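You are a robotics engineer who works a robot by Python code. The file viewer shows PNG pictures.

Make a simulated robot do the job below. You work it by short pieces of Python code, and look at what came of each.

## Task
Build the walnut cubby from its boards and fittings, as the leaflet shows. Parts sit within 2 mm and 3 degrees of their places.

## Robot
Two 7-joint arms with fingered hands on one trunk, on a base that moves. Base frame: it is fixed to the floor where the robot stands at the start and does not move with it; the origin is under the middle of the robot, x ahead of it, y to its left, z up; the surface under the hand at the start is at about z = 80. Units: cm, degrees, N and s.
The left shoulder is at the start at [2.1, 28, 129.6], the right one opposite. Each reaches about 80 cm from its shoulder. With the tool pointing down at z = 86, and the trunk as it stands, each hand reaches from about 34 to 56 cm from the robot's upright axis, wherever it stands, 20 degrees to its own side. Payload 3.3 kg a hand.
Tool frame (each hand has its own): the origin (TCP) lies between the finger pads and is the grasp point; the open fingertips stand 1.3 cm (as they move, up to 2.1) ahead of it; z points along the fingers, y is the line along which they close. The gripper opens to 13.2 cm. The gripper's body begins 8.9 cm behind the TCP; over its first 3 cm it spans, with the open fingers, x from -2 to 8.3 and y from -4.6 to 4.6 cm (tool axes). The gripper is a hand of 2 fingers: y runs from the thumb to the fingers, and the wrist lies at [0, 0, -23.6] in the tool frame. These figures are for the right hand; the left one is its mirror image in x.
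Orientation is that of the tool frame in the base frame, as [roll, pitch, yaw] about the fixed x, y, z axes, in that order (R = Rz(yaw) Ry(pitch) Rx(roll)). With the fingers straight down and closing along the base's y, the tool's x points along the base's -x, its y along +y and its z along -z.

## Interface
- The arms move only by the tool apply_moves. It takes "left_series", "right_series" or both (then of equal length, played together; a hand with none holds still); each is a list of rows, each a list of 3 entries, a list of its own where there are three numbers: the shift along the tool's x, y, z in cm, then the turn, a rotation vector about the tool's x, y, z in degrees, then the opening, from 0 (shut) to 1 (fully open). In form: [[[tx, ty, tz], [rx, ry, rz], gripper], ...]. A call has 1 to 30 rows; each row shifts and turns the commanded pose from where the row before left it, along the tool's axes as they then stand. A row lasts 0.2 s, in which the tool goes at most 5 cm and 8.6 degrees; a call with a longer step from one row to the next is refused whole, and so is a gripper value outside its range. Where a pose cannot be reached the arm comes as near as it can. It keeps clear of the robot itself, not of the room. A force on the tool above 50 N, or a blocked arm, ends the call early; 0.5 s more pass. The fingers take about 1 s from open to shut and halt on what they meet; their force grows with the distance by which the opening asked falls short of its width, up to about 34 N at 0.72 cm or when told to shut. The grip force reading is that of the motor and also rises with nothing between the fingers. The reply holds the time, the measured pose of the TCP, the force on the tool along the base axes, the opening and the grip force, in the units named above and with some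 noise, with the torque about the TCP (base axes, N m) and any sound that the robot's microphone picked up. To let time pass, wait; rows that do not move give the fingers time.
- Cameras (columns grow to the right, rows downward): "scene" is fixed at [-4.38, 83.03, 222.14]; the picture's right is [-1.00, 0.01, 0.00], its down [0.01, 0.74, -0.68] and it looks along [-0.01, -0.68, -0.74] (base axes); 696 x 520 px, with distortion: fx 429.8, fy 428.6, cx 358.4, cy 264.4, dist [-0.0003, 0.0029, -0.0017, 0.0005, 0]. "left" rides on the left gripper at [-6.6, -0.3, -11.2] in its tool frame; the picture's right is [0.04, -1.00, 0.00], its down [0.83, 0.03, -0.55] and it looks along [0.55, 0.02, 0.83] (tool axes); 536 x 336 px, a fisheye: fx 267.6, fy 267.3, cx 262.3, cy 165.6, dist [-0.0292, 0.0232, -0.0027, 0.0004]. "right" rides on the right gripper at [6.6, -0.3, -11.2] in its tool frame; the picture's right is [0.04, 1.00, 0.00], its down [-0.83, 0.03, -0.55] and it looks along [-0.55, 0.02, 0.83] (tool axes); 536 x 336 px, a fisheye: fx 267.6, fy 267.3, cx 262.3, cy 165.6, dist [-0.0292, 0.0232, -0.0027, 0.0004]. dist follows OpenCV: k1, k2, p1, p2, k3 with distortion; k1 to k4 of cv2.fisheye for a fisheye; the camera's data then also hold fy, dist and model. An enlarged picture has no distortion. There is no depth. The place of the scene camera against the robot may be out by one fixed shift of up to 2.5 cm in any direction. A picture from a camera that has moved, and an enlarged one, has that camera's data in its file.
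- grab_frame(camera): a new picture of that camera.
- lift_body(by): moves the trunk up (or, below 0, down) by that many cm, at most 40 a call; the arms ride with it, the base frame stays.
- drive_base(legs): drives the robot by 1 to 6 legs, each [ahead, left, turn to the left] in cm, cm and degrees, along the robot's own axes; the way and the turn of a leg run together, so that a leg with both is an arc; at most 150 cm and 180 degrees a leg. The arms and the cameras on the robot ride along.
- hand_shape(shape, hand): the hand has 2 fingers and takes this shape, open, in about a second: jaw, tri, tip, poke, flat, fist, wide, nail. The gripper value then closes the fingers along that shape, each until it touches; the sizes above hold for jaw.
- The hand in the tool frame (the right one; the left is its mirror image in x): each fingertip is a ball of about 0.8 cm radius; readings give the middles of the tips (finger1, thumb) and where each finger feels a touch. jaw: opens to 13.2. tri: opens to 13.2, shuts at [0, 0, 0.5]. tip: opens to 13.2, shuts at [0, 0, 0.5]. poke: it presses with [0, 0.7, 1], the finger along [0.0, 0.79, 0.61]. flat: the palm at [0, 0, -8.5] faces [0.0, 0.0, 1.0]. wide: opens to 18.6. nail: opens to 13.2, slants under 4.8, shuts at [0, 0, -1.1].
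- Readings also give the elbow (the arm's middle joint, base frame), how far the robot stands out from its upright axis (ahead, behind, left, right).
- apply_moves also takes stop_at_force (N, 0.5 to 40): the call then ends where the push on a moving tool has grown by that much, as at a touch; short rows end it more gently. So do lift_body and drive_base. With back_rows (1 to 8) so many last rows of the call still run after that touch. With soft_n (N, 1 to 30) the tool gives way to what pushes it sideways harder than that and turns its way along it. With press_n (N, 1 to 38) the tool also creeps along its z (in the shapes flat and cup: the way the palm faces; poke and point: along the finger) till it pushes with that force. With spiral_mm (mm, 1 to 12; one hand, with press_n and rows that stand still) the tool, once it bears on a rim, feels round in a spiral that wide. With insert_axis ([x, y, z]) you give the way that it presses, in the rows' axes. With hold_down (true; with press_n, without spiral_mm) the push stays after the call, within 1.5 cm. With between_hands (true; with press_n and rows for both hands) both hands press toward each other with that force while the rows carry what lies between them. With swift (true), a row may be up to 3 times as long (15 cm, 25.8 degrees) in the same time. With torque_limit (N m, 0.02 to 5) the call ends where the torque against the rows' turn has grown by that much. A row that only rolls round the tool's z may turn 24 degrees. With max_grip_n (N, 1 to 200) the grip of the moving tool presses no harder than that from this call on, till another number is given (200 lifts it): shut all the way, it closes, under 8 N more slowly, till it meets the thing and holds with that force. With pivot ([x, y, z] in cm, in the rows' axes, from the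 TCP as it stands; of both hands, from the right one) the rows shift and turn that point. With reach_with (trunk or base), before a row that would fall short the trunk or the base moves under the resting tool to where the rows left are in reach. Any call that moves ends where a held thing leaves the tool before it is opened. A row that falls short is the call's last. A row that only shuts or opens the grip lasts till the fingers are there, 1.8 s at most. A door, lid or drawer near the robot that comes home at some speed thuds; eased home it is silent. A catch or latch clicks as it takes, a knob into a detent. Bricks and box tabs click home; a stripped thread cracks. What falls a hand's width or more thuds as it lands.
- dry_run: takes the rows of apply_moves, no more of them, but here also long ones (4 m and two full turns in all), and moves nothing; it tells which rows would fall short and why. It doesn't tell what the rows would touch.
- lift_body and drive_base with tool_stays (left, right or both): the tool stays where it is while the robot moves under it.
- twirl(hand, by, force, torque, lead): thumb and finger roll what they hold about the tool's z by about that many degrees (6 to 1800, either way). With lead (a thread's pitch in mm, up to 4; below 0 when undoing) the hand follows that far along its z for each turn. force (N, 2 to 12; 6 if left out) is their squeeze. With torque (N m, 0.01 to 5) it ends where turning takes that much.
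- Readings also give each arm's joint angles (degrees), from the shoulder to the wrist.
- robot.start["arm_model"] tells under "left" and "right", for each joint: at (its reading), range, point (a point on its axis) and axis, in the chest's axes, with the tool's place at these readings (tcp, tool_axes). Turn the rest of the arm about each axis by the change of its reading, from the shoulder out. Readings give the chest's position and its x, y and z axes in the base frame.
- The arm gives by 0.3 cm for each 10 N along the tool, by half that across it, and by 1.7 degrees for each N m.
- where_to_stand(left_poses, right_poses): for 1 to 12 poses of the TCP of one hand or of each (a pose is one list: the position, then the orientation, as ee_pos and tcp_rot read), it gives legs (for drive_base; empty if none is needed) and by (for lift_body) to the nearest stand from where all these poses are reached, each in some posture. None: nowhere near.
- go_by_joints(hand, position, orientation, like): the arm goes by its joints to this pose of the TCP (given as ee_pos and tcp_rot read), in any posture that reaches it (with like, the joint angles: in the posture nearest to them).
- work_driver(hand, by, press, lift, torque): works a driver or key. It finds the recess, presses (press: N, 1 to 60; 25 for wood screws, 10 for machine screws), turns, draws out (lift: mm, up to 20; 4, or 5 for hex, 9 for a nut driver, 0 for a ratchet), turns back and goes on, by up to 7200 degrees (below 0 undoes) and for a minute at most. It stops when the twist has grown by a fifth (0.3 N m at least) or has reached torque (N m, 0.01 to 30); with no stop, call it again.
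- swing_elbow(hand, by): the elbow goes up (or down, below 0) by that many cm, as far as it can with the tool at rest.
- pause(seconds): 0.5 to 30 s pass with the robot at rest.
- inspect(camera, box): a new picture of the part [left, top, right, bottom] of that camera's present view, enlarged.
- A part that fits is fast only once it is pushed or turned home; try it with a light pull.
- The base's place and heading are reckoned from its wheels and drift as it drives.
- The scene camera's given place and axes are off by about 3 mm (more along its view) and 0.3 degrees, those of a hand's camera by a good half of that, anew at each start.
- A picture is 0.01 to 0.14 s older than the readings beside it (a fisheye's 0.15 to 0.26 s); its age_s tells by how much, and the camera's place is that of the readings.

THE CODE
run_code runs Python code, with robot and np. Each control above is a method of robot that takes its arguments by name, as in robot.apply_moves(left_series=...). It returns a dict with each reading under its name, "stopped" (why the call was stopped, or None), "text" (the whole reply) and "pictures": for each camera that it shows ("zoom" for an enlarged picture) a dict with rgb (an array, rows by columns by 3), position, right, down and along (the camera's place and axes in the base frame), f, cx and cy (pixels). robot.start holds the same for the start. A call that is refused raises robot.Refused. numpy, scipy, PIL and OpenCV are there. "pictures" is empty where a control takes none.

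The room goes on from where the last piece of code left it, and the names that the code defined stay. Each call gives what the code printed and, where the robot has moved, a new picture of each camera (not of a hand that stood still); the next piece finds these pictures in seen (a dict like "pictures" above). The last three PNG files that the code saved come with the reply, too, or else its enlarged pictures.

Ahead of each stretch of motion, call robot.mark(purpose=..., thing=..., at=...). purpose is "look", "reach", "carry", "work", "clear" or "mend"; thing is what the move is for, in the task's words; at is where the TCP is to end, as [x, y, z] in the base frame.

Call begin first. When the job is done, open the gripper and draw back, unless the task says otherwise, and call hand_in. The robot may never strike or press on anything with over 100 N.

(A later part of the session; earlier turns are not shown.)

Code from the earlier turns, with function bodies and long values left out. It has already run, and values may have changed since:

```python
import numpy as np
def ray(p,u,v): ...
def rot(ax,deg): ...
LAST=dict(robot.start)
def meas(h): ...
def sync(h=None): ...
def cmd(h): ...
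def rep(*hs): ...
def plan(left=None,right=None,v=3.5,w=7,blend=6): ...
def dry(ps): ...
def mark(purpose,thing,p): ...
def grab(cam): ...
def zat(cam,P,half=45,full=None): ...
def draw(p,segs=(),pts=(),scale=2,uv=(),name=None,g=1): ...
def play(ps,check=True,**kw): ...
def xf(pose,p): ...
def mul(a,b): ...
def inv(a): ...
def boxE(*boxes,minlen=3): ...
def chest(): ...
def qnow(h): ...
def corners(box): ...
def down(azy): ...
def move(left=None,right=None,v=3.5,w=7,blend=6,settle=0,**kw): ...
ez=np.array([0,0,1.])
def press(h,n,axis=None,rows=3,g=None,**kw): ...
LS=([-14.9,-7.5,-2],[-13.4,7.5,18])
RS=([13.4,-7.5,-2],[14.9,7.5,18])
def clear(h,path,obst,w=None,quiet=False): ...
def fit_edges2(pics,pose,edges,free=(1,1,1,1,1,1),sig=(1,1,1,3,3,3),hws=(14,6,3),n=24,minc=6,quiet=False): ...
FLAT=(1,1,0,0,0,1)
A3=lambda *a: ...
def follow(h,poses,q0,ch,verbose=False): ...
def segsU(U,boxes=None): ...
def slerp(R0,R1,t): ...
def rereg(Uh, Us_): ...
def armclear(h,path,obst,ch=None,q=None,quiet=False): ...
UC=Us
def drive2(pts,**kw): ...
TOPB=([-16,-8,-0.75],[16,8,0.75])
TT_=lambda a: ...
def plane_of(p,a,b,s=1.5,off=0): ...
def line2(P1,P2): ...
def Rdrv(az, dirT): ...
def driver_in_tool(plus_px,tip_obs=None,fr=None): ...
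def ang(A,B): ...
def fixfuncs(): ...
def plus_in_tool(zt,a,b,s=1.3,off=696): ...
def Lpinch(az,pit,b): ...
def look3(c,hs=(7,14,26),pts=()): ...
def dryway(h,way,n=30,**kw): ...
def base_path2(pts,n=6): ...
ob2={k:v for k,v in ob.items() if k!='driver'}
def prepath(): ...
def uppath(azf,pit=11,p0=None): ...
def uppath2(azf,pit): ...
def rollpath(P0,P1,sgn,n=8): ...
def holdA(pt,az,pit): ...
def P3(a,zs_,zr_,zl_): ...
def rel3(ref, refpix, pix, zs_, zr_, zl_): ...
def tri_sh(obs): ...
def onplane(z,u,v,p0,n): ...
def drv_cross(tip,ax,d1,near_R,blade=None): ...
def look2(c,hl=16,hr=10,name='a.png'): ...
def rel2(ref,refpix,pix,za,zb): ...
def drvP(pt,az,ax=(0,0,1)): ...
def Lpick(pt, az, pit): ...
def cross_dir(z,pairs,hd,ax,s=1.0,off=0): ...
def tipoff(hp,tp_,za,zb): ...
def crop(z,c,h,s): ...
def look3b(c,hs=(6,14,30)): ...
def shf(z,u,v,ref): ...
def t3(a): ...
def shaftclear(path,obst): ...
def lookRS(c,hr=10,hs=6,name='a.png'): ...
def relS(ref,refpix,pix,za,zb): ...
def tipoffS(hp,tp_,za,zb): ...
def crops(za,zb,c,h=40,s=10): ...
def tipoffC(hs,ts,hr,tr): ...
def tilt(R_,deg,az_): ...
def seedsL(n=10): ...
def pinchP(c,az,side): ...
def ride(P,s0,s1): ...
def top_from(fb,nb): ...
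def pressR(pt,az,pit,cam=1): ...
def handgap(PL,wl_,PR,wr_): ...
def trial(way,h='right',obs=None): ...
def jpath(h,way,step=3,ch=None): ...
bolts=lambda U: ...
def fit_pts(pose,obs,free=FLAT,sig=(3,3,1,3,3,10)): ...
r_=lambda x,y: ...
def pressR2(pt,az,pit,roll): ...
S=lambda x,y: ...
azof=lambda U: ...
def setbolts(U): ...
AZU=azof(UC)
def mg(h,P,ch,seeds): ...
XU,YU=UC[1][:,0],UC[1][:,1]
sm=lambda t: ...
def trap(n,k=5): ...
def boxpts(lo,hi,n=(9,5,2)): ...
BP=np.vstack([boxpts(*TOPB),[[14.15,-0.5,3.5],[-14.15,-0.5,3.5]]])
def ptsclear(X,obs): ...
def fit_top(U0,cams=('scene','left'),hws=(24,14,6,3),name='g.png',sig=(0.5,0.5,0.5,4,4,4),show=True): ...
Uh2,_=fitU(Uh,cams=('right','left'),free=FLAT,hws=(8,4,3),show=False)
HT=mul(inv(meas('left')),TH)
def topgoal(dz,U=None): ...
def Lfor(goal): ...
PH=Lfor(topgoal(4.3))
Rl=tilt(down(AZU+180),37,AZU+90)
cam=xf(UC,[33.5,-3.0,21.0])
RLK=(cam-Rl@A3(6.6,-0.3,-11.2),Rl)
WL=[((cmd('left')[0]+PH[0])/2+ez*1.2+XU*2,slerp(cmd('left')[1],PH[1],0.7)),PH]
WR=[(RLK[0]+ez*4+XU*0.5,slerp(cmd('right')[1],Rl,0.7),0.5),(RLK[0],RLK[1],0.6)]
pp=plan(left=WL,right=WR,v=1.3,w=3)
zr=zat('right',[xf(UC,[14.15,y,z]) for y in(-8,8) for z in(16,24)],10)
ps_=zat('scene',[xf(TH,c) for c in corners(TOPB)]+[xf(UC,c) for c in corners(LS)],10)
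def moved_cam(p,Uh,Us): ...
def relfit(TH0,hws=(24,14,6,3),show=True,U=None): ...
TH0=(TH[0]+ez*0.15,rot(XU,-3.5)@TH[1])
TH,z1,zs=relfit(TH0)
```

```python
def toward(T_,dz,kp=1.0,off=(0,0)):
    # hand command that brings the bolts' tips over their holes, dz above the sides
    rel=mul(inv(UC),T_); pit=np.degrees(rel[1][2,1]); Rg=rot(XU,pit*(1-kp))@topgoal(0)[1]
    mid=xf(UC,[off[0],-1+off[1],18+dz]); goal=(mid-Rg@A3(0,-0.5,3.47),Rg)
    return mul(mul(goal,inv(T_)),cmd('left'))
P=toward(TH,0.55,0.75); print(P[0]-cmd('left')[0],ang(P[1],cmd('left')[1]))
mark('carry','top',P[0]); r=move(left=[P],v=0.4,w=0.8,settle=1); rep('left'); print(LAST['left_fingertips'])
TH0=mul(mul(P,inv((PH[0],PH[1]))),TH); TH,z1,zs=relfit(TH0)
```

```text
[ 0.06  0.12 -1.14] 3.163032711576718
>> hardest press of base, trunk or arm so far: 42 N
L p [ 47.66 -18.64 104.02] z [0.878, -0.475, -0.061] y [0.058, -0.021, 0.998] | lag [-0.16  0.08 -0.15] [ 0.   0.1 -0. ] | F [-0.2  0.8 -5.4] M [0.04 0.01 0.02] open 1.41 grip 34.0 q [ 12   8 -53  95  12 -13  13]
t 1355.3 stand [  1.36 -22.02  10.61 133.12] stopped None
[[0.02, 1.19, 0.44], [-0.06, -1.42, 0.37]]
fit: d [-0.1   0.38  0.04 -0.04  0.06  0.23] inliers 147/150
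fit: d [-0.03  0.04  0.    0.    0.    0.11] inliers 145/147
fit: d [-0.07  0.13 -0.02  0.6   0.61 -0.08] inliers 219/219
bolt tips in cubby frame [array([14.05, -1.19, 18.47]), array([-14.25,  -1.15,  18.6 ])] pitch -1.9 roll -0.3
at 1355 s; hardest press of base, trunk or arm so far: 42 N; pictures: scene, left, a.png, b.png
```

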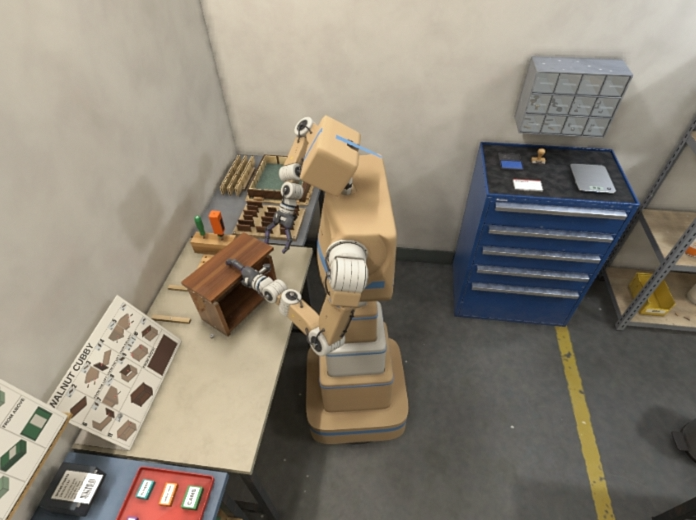

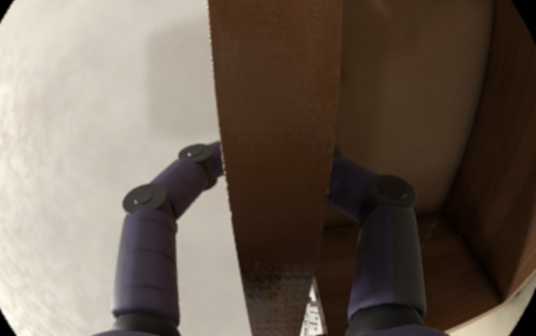

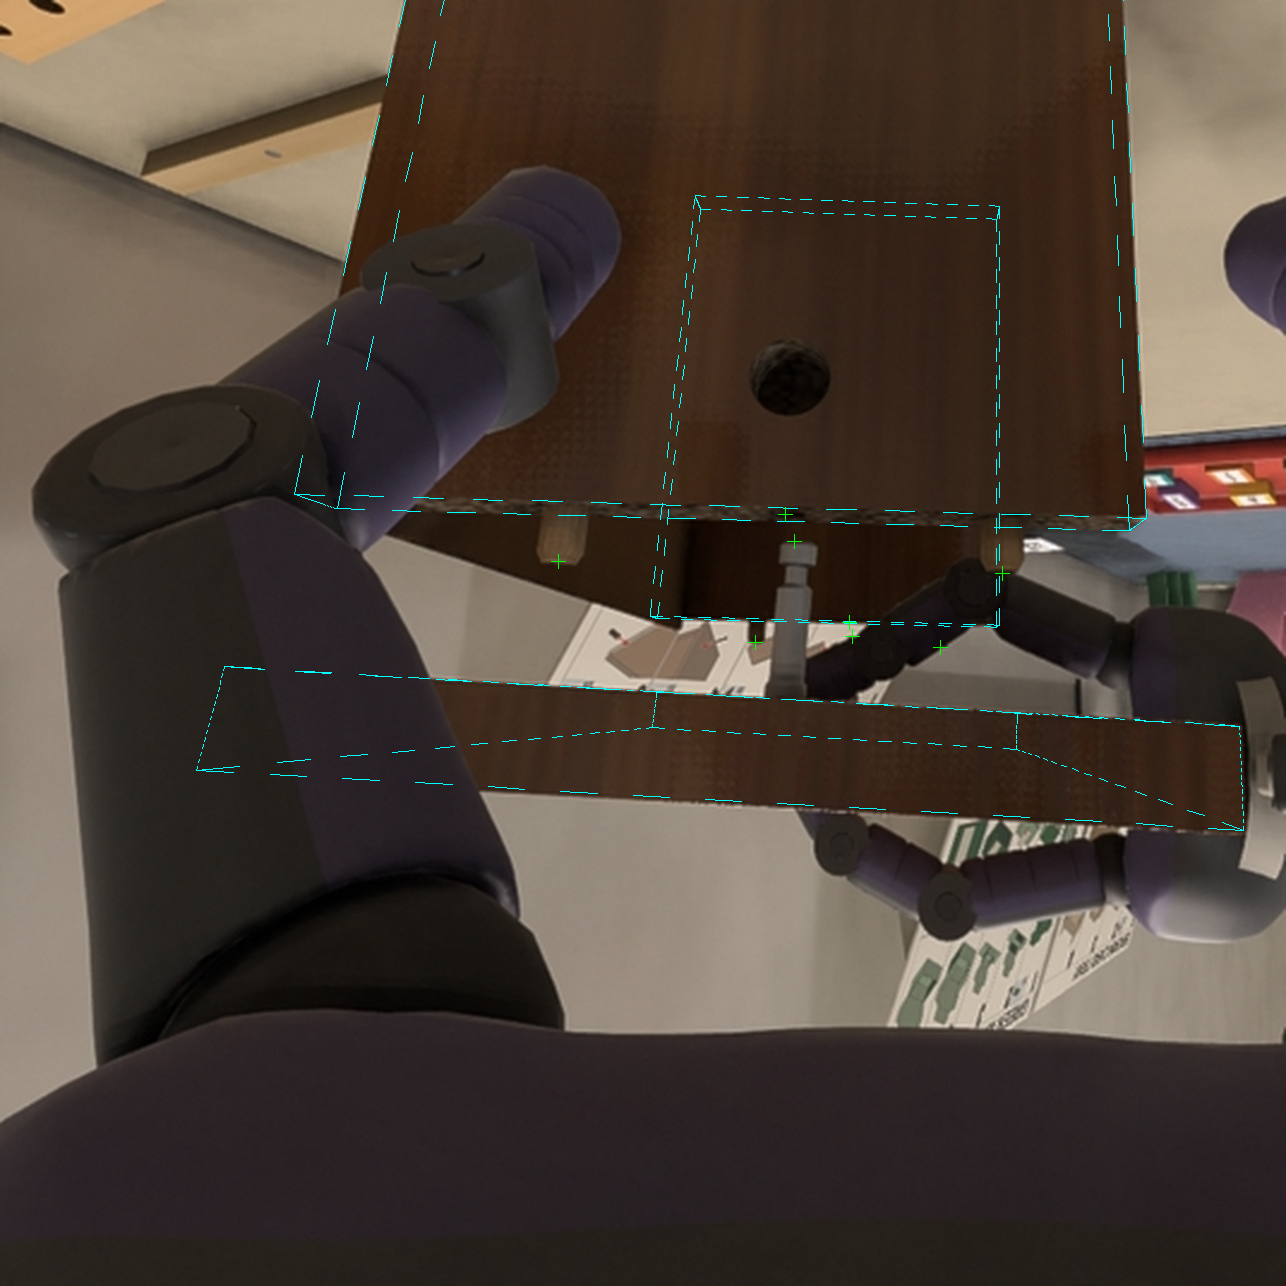

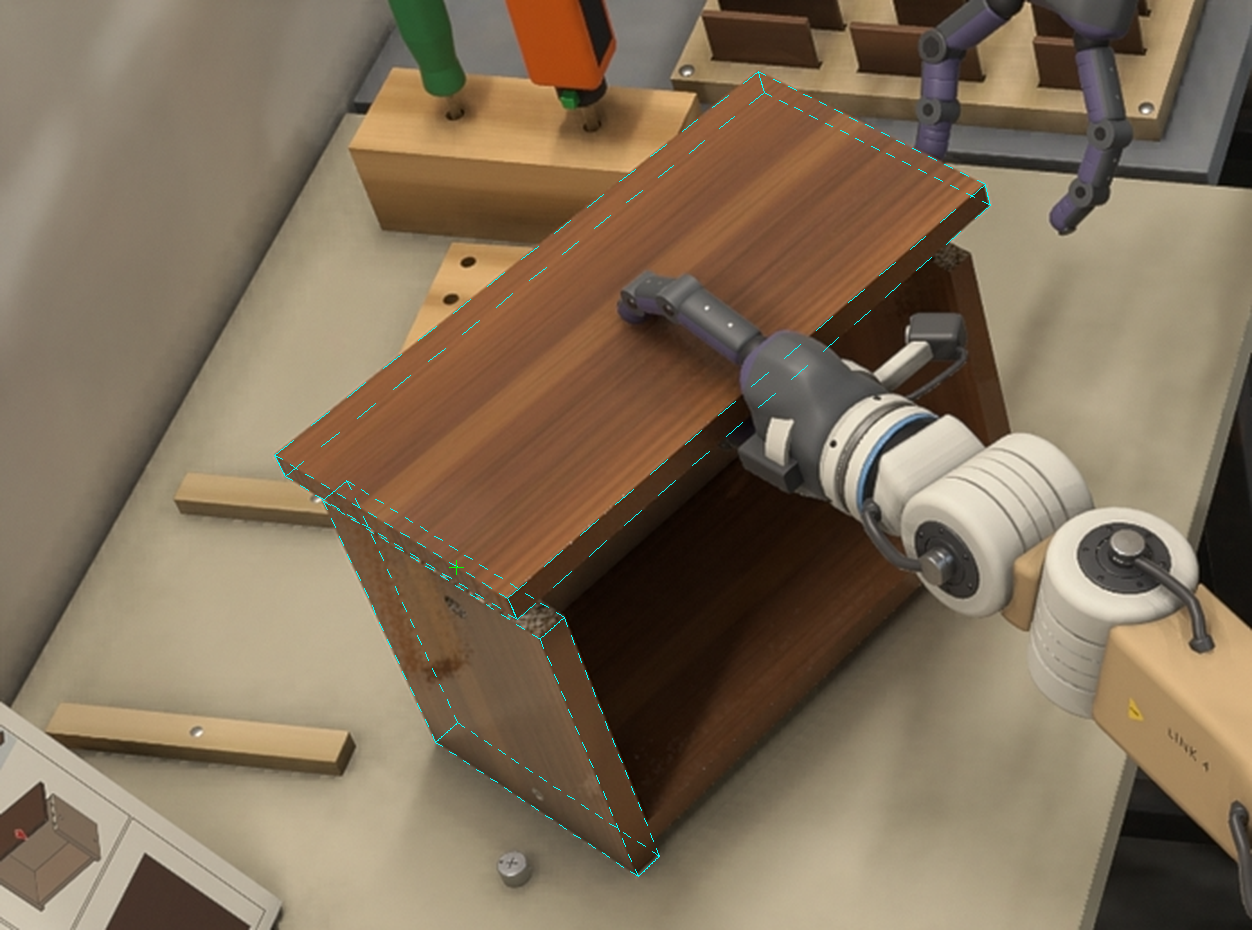

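```python
zA=zat('right',[xf(UC,[14.15,y,z]) for y in(-5.6,3.6) for z in(17,21)],4); zB=zat('right',[xf(UC,[-14.15,y,z]) for y in(-5.6,3.6) for z in(17,21)],3)
draw(zA,scale=3.4,g=0.6,name='a.png'); draw(zB,scale=3.0,g=0.5,name='b.png'); print(zA['rgb'].shape,zB['rgb'].shape,zA['f'],zB['f'])
```

```text
(536, 536, 3) (536, 536, 3) 966.1 1999.6
at 1355 s; hardest press of base, trunk or arm so far: 42 N; pictures: a.png, b.png
```

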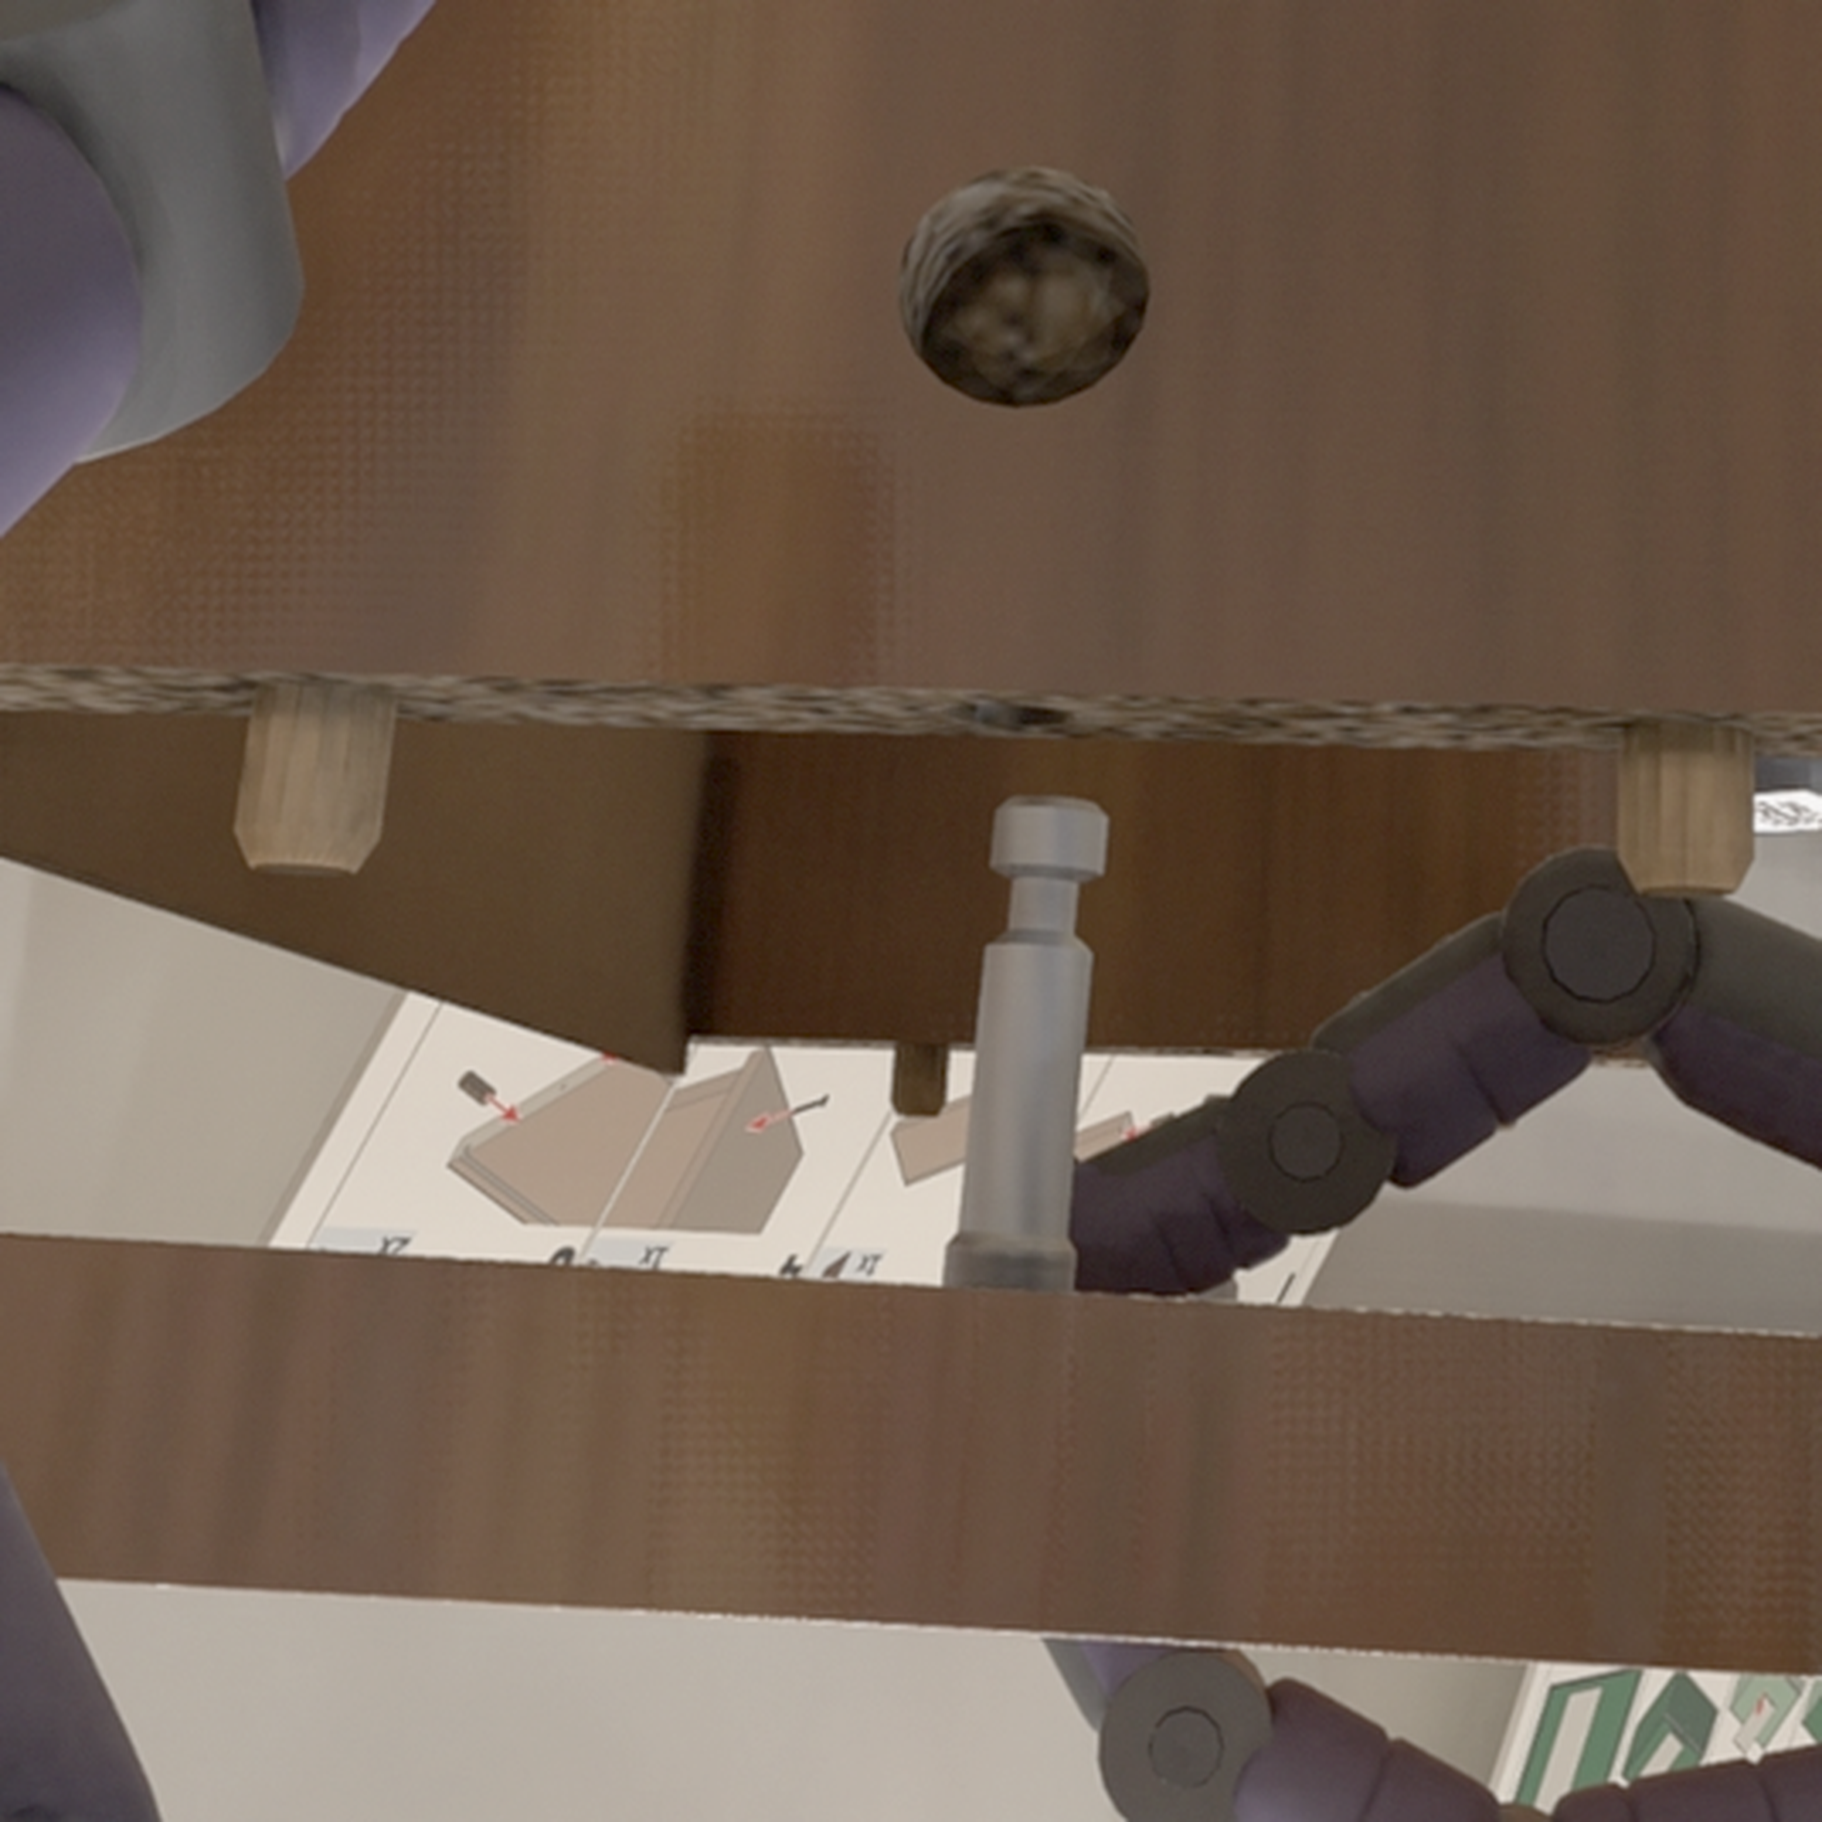

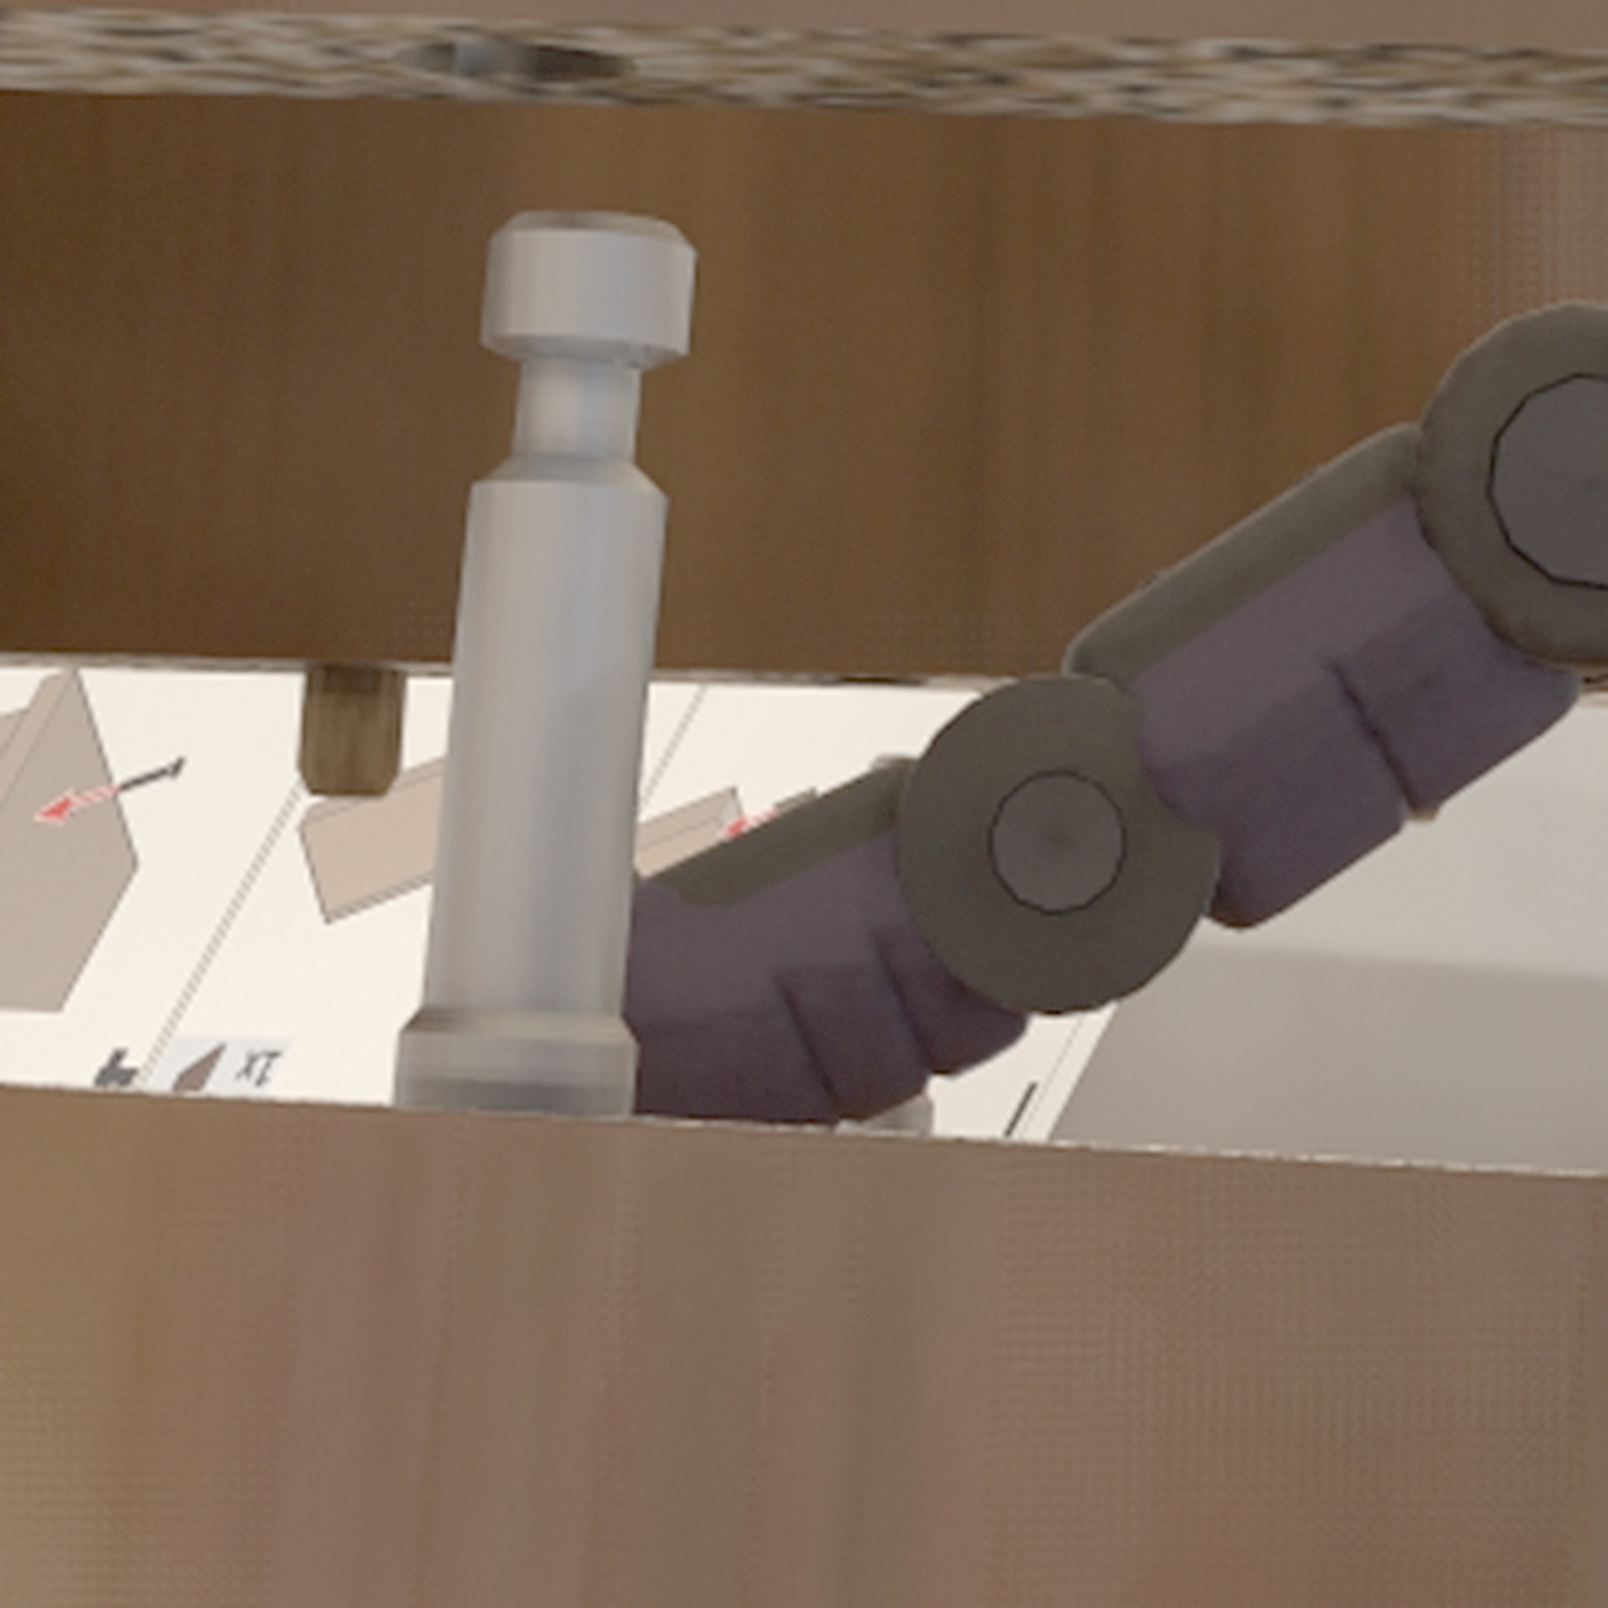

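```python
def onX(p,u,v,X,U=None):
    U=U or UC; o,d=ray(p,u,v); o=U[1].T@(o-U[0]); d=U[1].T@d; return o+d*(X-o[0])/d[0]
for nm,(u,v,X) in {'holeA':(515,61,14.15),'tipA':(591,235,14.15),'headA':(586,345,14.15),'collarA':(516,1075,14.15),'holeB':(868,681,-14.15),'dowB':(350,770,-14.15),'collarB_edge':(934,1115,-14.15),'neckB':(893,762,-14.15)}.items(): print(nm,onX(zB,u/3,v/3,X).round(3))
for nm,(u,v,X) in {'dowA back':(309,830,14.15),'dowA front':(1686,855,14.15),'holeA':(1012,715,14.15),'tipA':(1052,812,14.15),'cam hole':(1025,287,14.9)}.items(): print(nm,onX(zA,u/3.4,v/3.4,X).round(3))
```

```text
holeA [14.15 -1.23 18.09]
tipA [14.15 -1.5  18.63]
headA [14.15 -1.51 18.97]
collarA [14.15 -1.43 21.13]
holeB [-14.15  -1.23  18.07]
dowB [-14.15   2.65  18.81]
collarB_edge [-14.15  -1.87  21.18]
neckB [-14.15  -1.45  18.66]
dowA back [14.15  2.69 18.86]
dowA front [14.15 -5.15 18.79]
holeA [14.15 -1.24 18.1 ]
tipA [14.15 -1.51 18.64]
cam hole [14.9  -1.23 15.73]
at 1355 s; hardest press of base, trunk or arm so far: 42 N; pictures: none, as the robot has not moved
```

```python
p,R=cmd('left'); mid=xf(TH,[0,-0.5,3.47]); dR=rot(XU,1.6)@rot(YU,-0.25*0)
P=(mid+dR@(p-mid)+YU*0.28+XU*0.06-ez*0.3,dR@R); Pprev=(p,R)
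r=move(left=[P],v=0.2,w=0.6,settle=2); rep('left')
TH0=mul(mul(P,inv(Pprev)),TH); TH,z1,zs=relfit(TH0,hws=(14,6,3),show=False)
zB=zat('right',[xf(UC,[-14.15,y,z]) for y in(-5.6,3.6) for z in(17,21)],3); draw(zB,scale=3.0,g=0.5,name='b.png')
```

```text
>> hardest press of base, trunk or arm so far: 42 N
L p [ 47.8  -18.82 103.85] z [0.879, -0.475, -0.031] y [0.032, -0.007, 0.999] | lag [-0.14  0.03 -0.03] [-0.   0.1  0. ] | F [ 0.4  0.2 -5.2] M [ 0.   -0.01  0.05] open 1.41 grip 34.0 q [ 12   7 -53  93  12  -9  13]
t 1356.8 stand [  1.36 -22.02  10.61 133.12] stopped None
fit: d [-0.1   0.39  0.04 -0.04  0.05  0.23] inliers 144/146
fit: d [-0.05  0.07  0.    0.    0.    0.1 ] inliers 141/141
fit: d [ 0.   -0.05  0.07 -0.11 -0.02 -0.01] inliers 152/160
bolt tips in cubby frame [array([14.16, -0.88, 18.27]), array([-14.14,  -0.84,  18.35])] pitch -0.2 roll -0.2
at 1357 s; hardest press of base, trunk or arm so far: 42 N; pictures: scene, b.png
```

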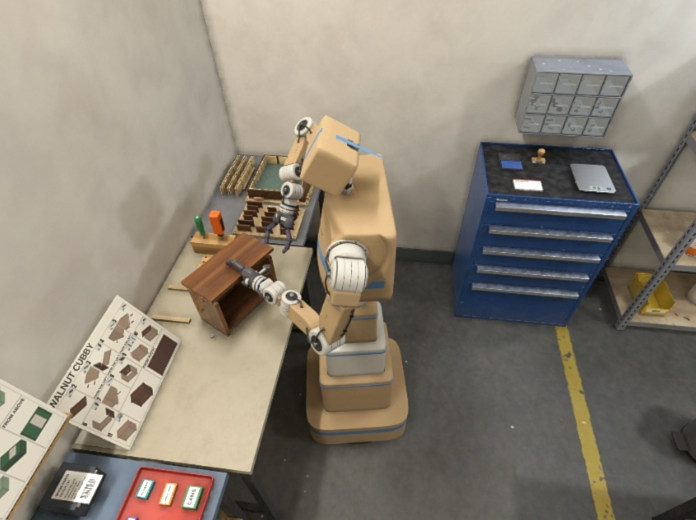

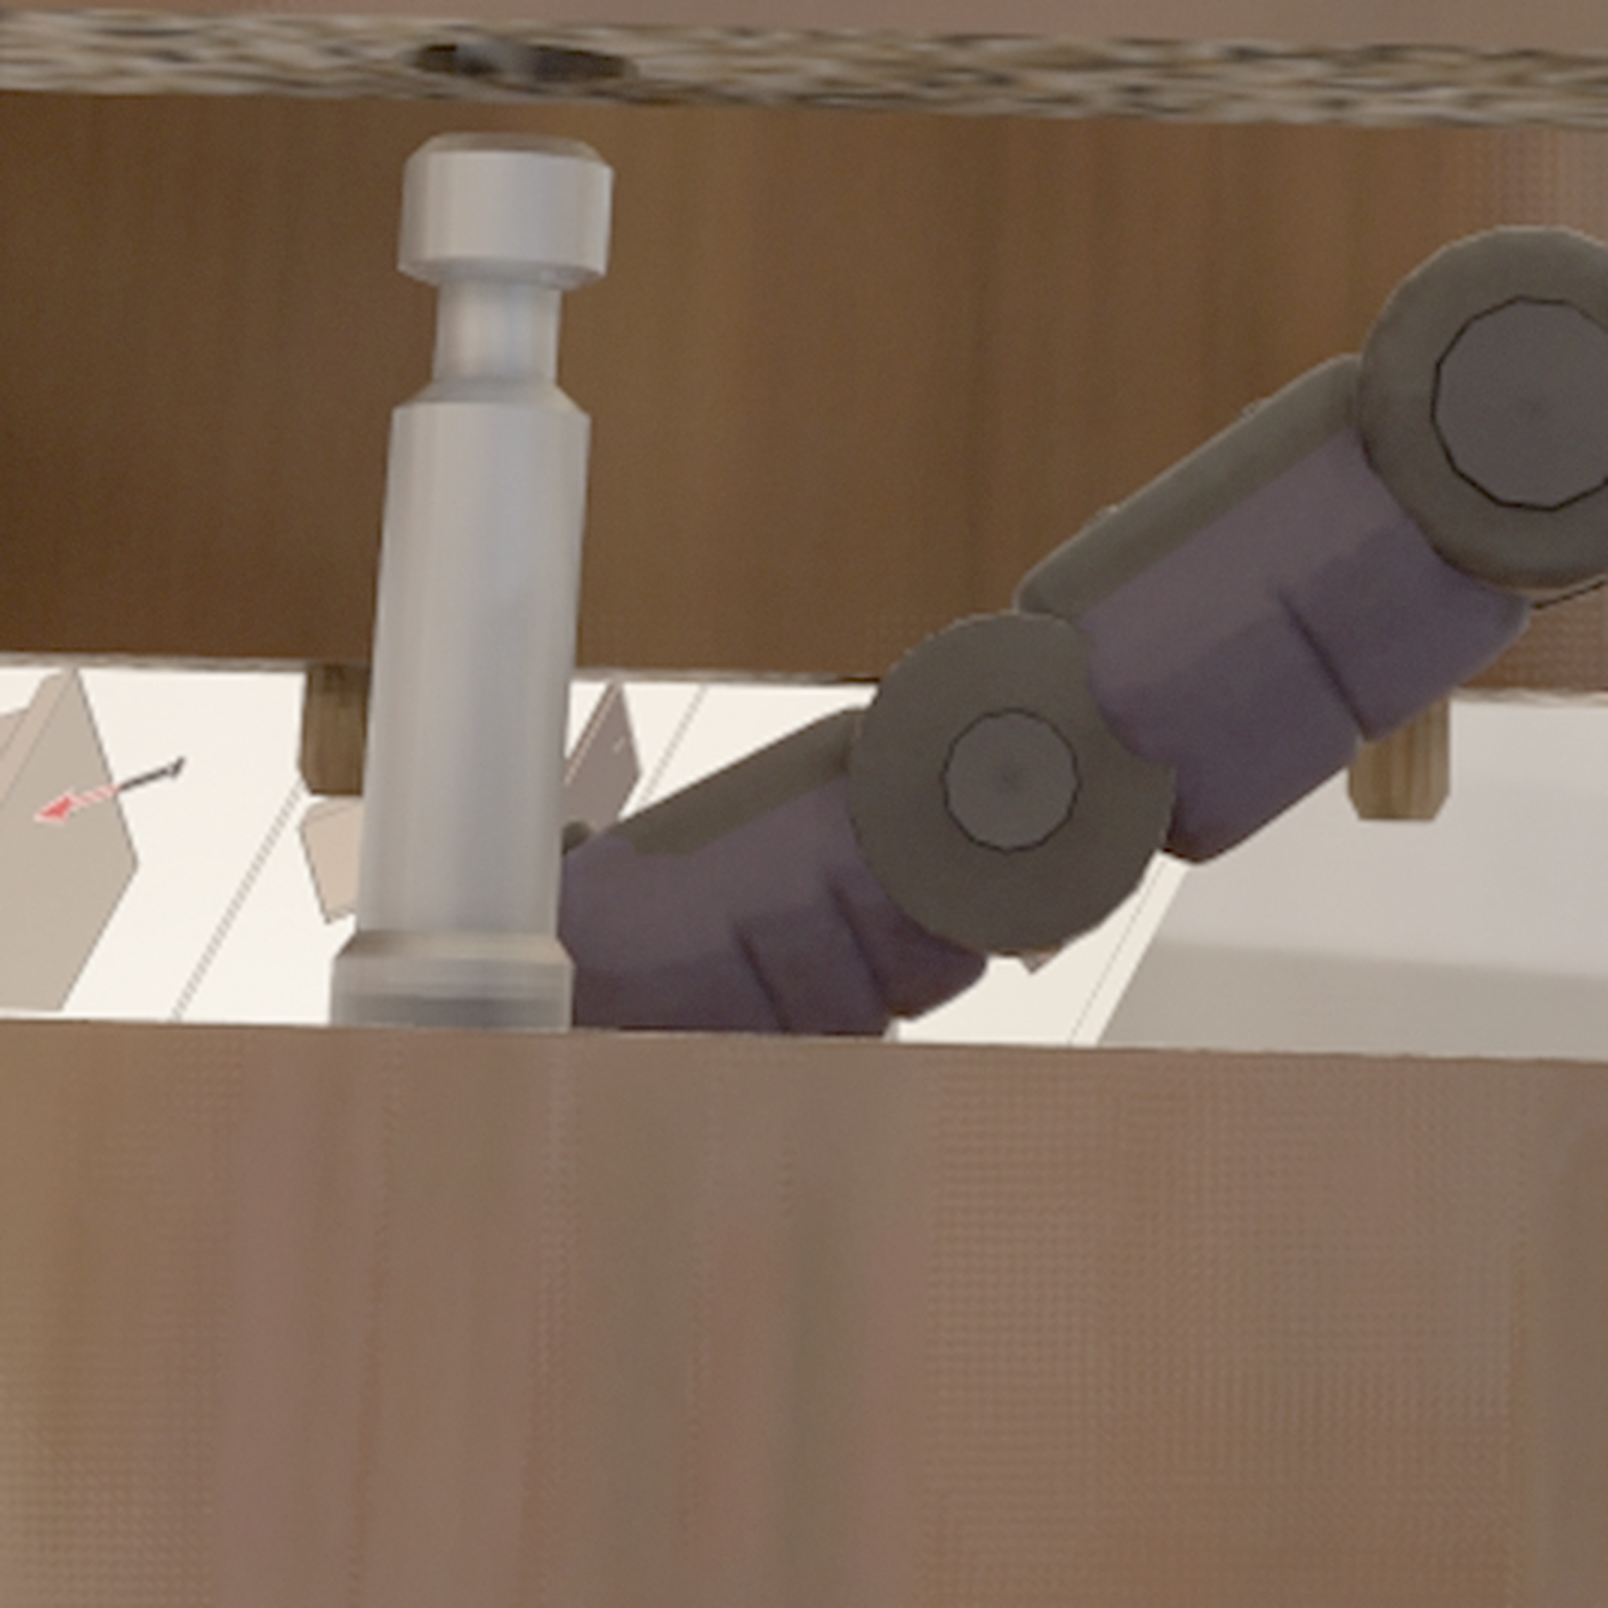

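```python
p,R=cmd('left'); mark('carry','top',p-ez*2.2); Pprev=meas('left')
r=move(left=[(p-ez*2.7-YU*0.02,R)],v=0.25,stop_at_force=5); rep('left'); print('went',meas('left')[0]-Pprev[0],LAST['left_fingertips'])
TH0=mul(mul(meas('left'),inv(Pprev)),TH); TH,z1,zs=relfit(TH0,hws=(14,6,3))
```

```text
>> hardest press of base, trunk or arm so far: 42 N
>> stopped in row 13 (left hand): the force on the tool changed by as much as was asked; the commanded pose now lies on the row's line, as far along as the tool got
L p [ 47.7  -18.69 101.54] z [0.879, -0.477, -0.026] y [0.026, -0.006, 1.0] | lag [0. 0. 0.] [0. 0. 0.] | F [ 0.1 -0.4 -2.2] M [-0.05 -0.05  0.01] open 1.41 grip 34.0 q [ 12   6 -53  88  12  -4  13]
t 1359.9 stand [  1.36 -22.02  10.61 133.12] stopped stopped in row 13 (left hand): the force on the tool changed by as much as was asked; the commanded pose now lies on the row's line, as far along as the tool got
went [-0.11  0.13 -2.31] [[0.02, 1.19, 0.44], [-0.02, -1.31, 0.37]]
fit: d [-0.04  0.42  0.07  0.07 -0.    0.23] inliers 153/153
fit: d [-0.08  0.23  0.    0.    0.    0.09] inliers 153/153
fit: d [ 0.09 -0.27  0.1  -0.35  0.58  0.11] inliers 199/201
bolt tips in cubby frame [array([14.33, -0.83, 16.17]), array([-13.97,  -0.8 ,  16.02])] pitch -0.3 roll 0.3
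at 1360 s; hardest press of base, trunk or arm so far: 42 N; pictures: scene, left, a.png, b.png
```

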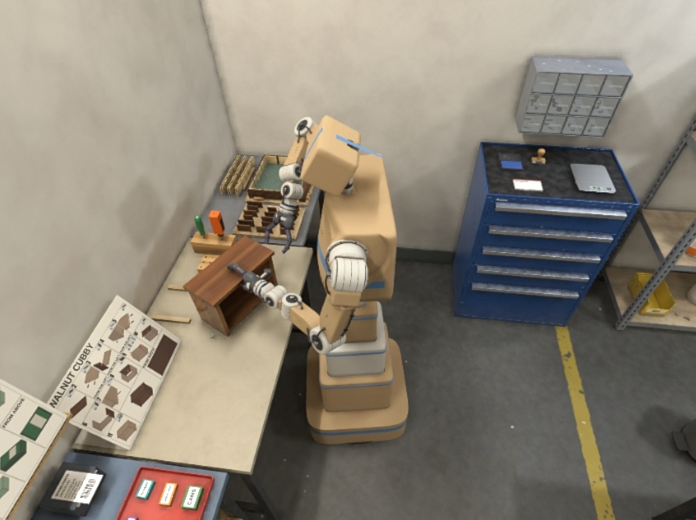

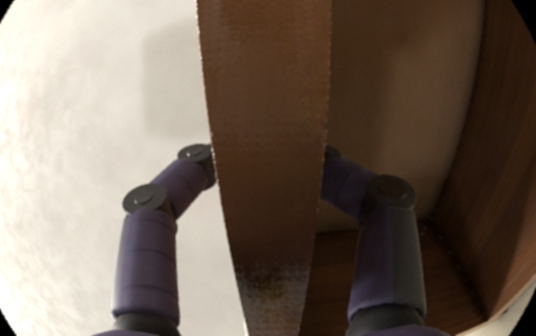

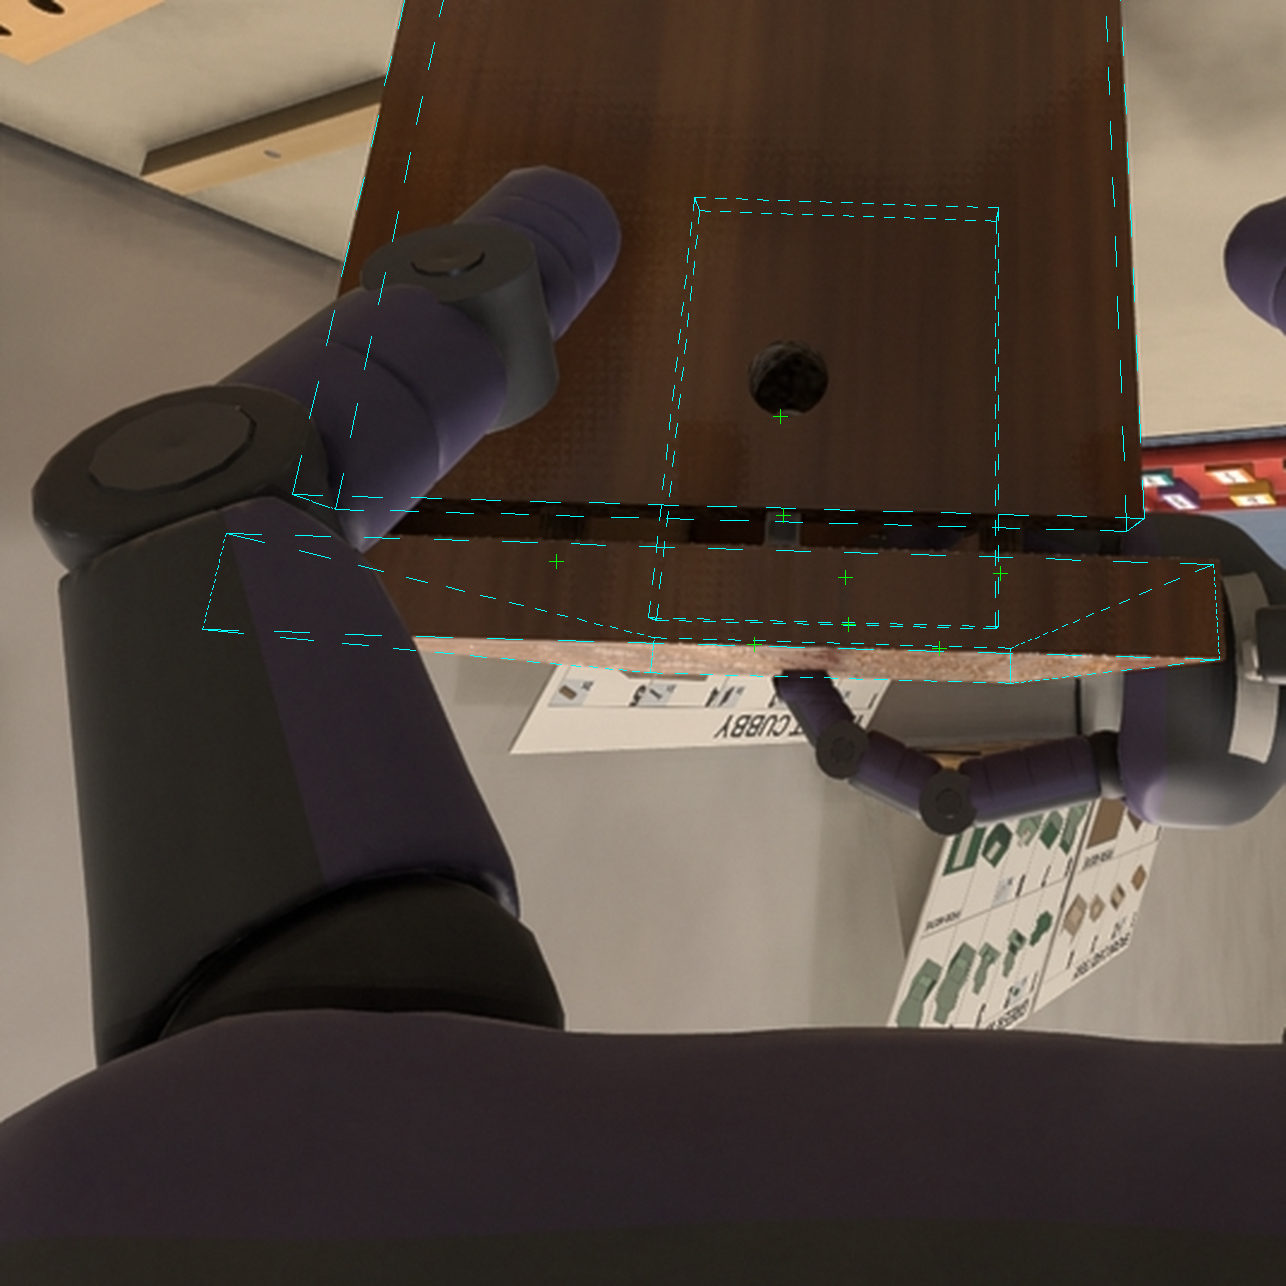

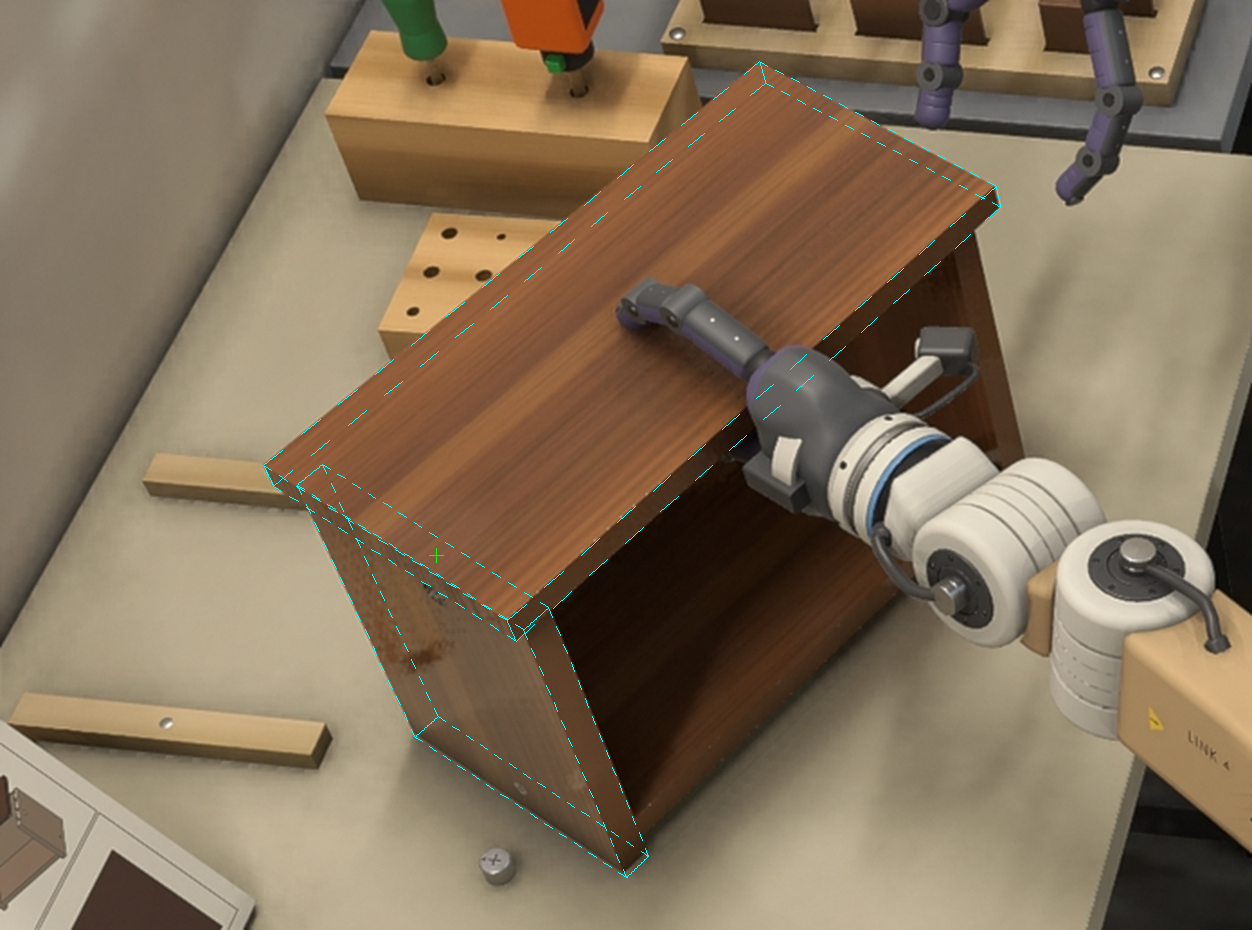

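```python
def gapA(name='a.png'):
    z=zat('right',[xf(UC,[14.9,y,z]) for y in(-7.8,5) for z in(15,20)],4); draw(z,scale=2.6,g=0.6,name=name); return z
mark('work','top',cmd('left')[0]-ez*0.8); r=press('left',20,axis=(0,0,-1),rows=6); rep('left'); print(LAST['left_fingertips']); zg=gapA()
```

```text
>> hardest press of base, trunk or arm so far: 42 N
pressed [ 0.09 -0.05 -0.37] mean [-1.75, -1.81, 7.66]
L p [ 47.78 -18.74 101.17] z [0.878, -0.479, -0.005] y [0.008, 0.004, 1.0] | lag [0. 0. 0.] [0. 0. 0.] | F [-2.1 -1.4 14.1] M [-0.14 -0.33 -0.02] open 1.42 grip 33.5 q [ 12   6 -53  85  12   0  13]
t 1361.3 stand [  1.36 -22.02  10.61 133.02] stopped None
[[-0.04, 1.56, 0.47], [0.0, -0.94, 0.13]]
at 1361 s; hardest press of base, trunk or arm so far: 42 N; pictures: scene, left, a.png
```

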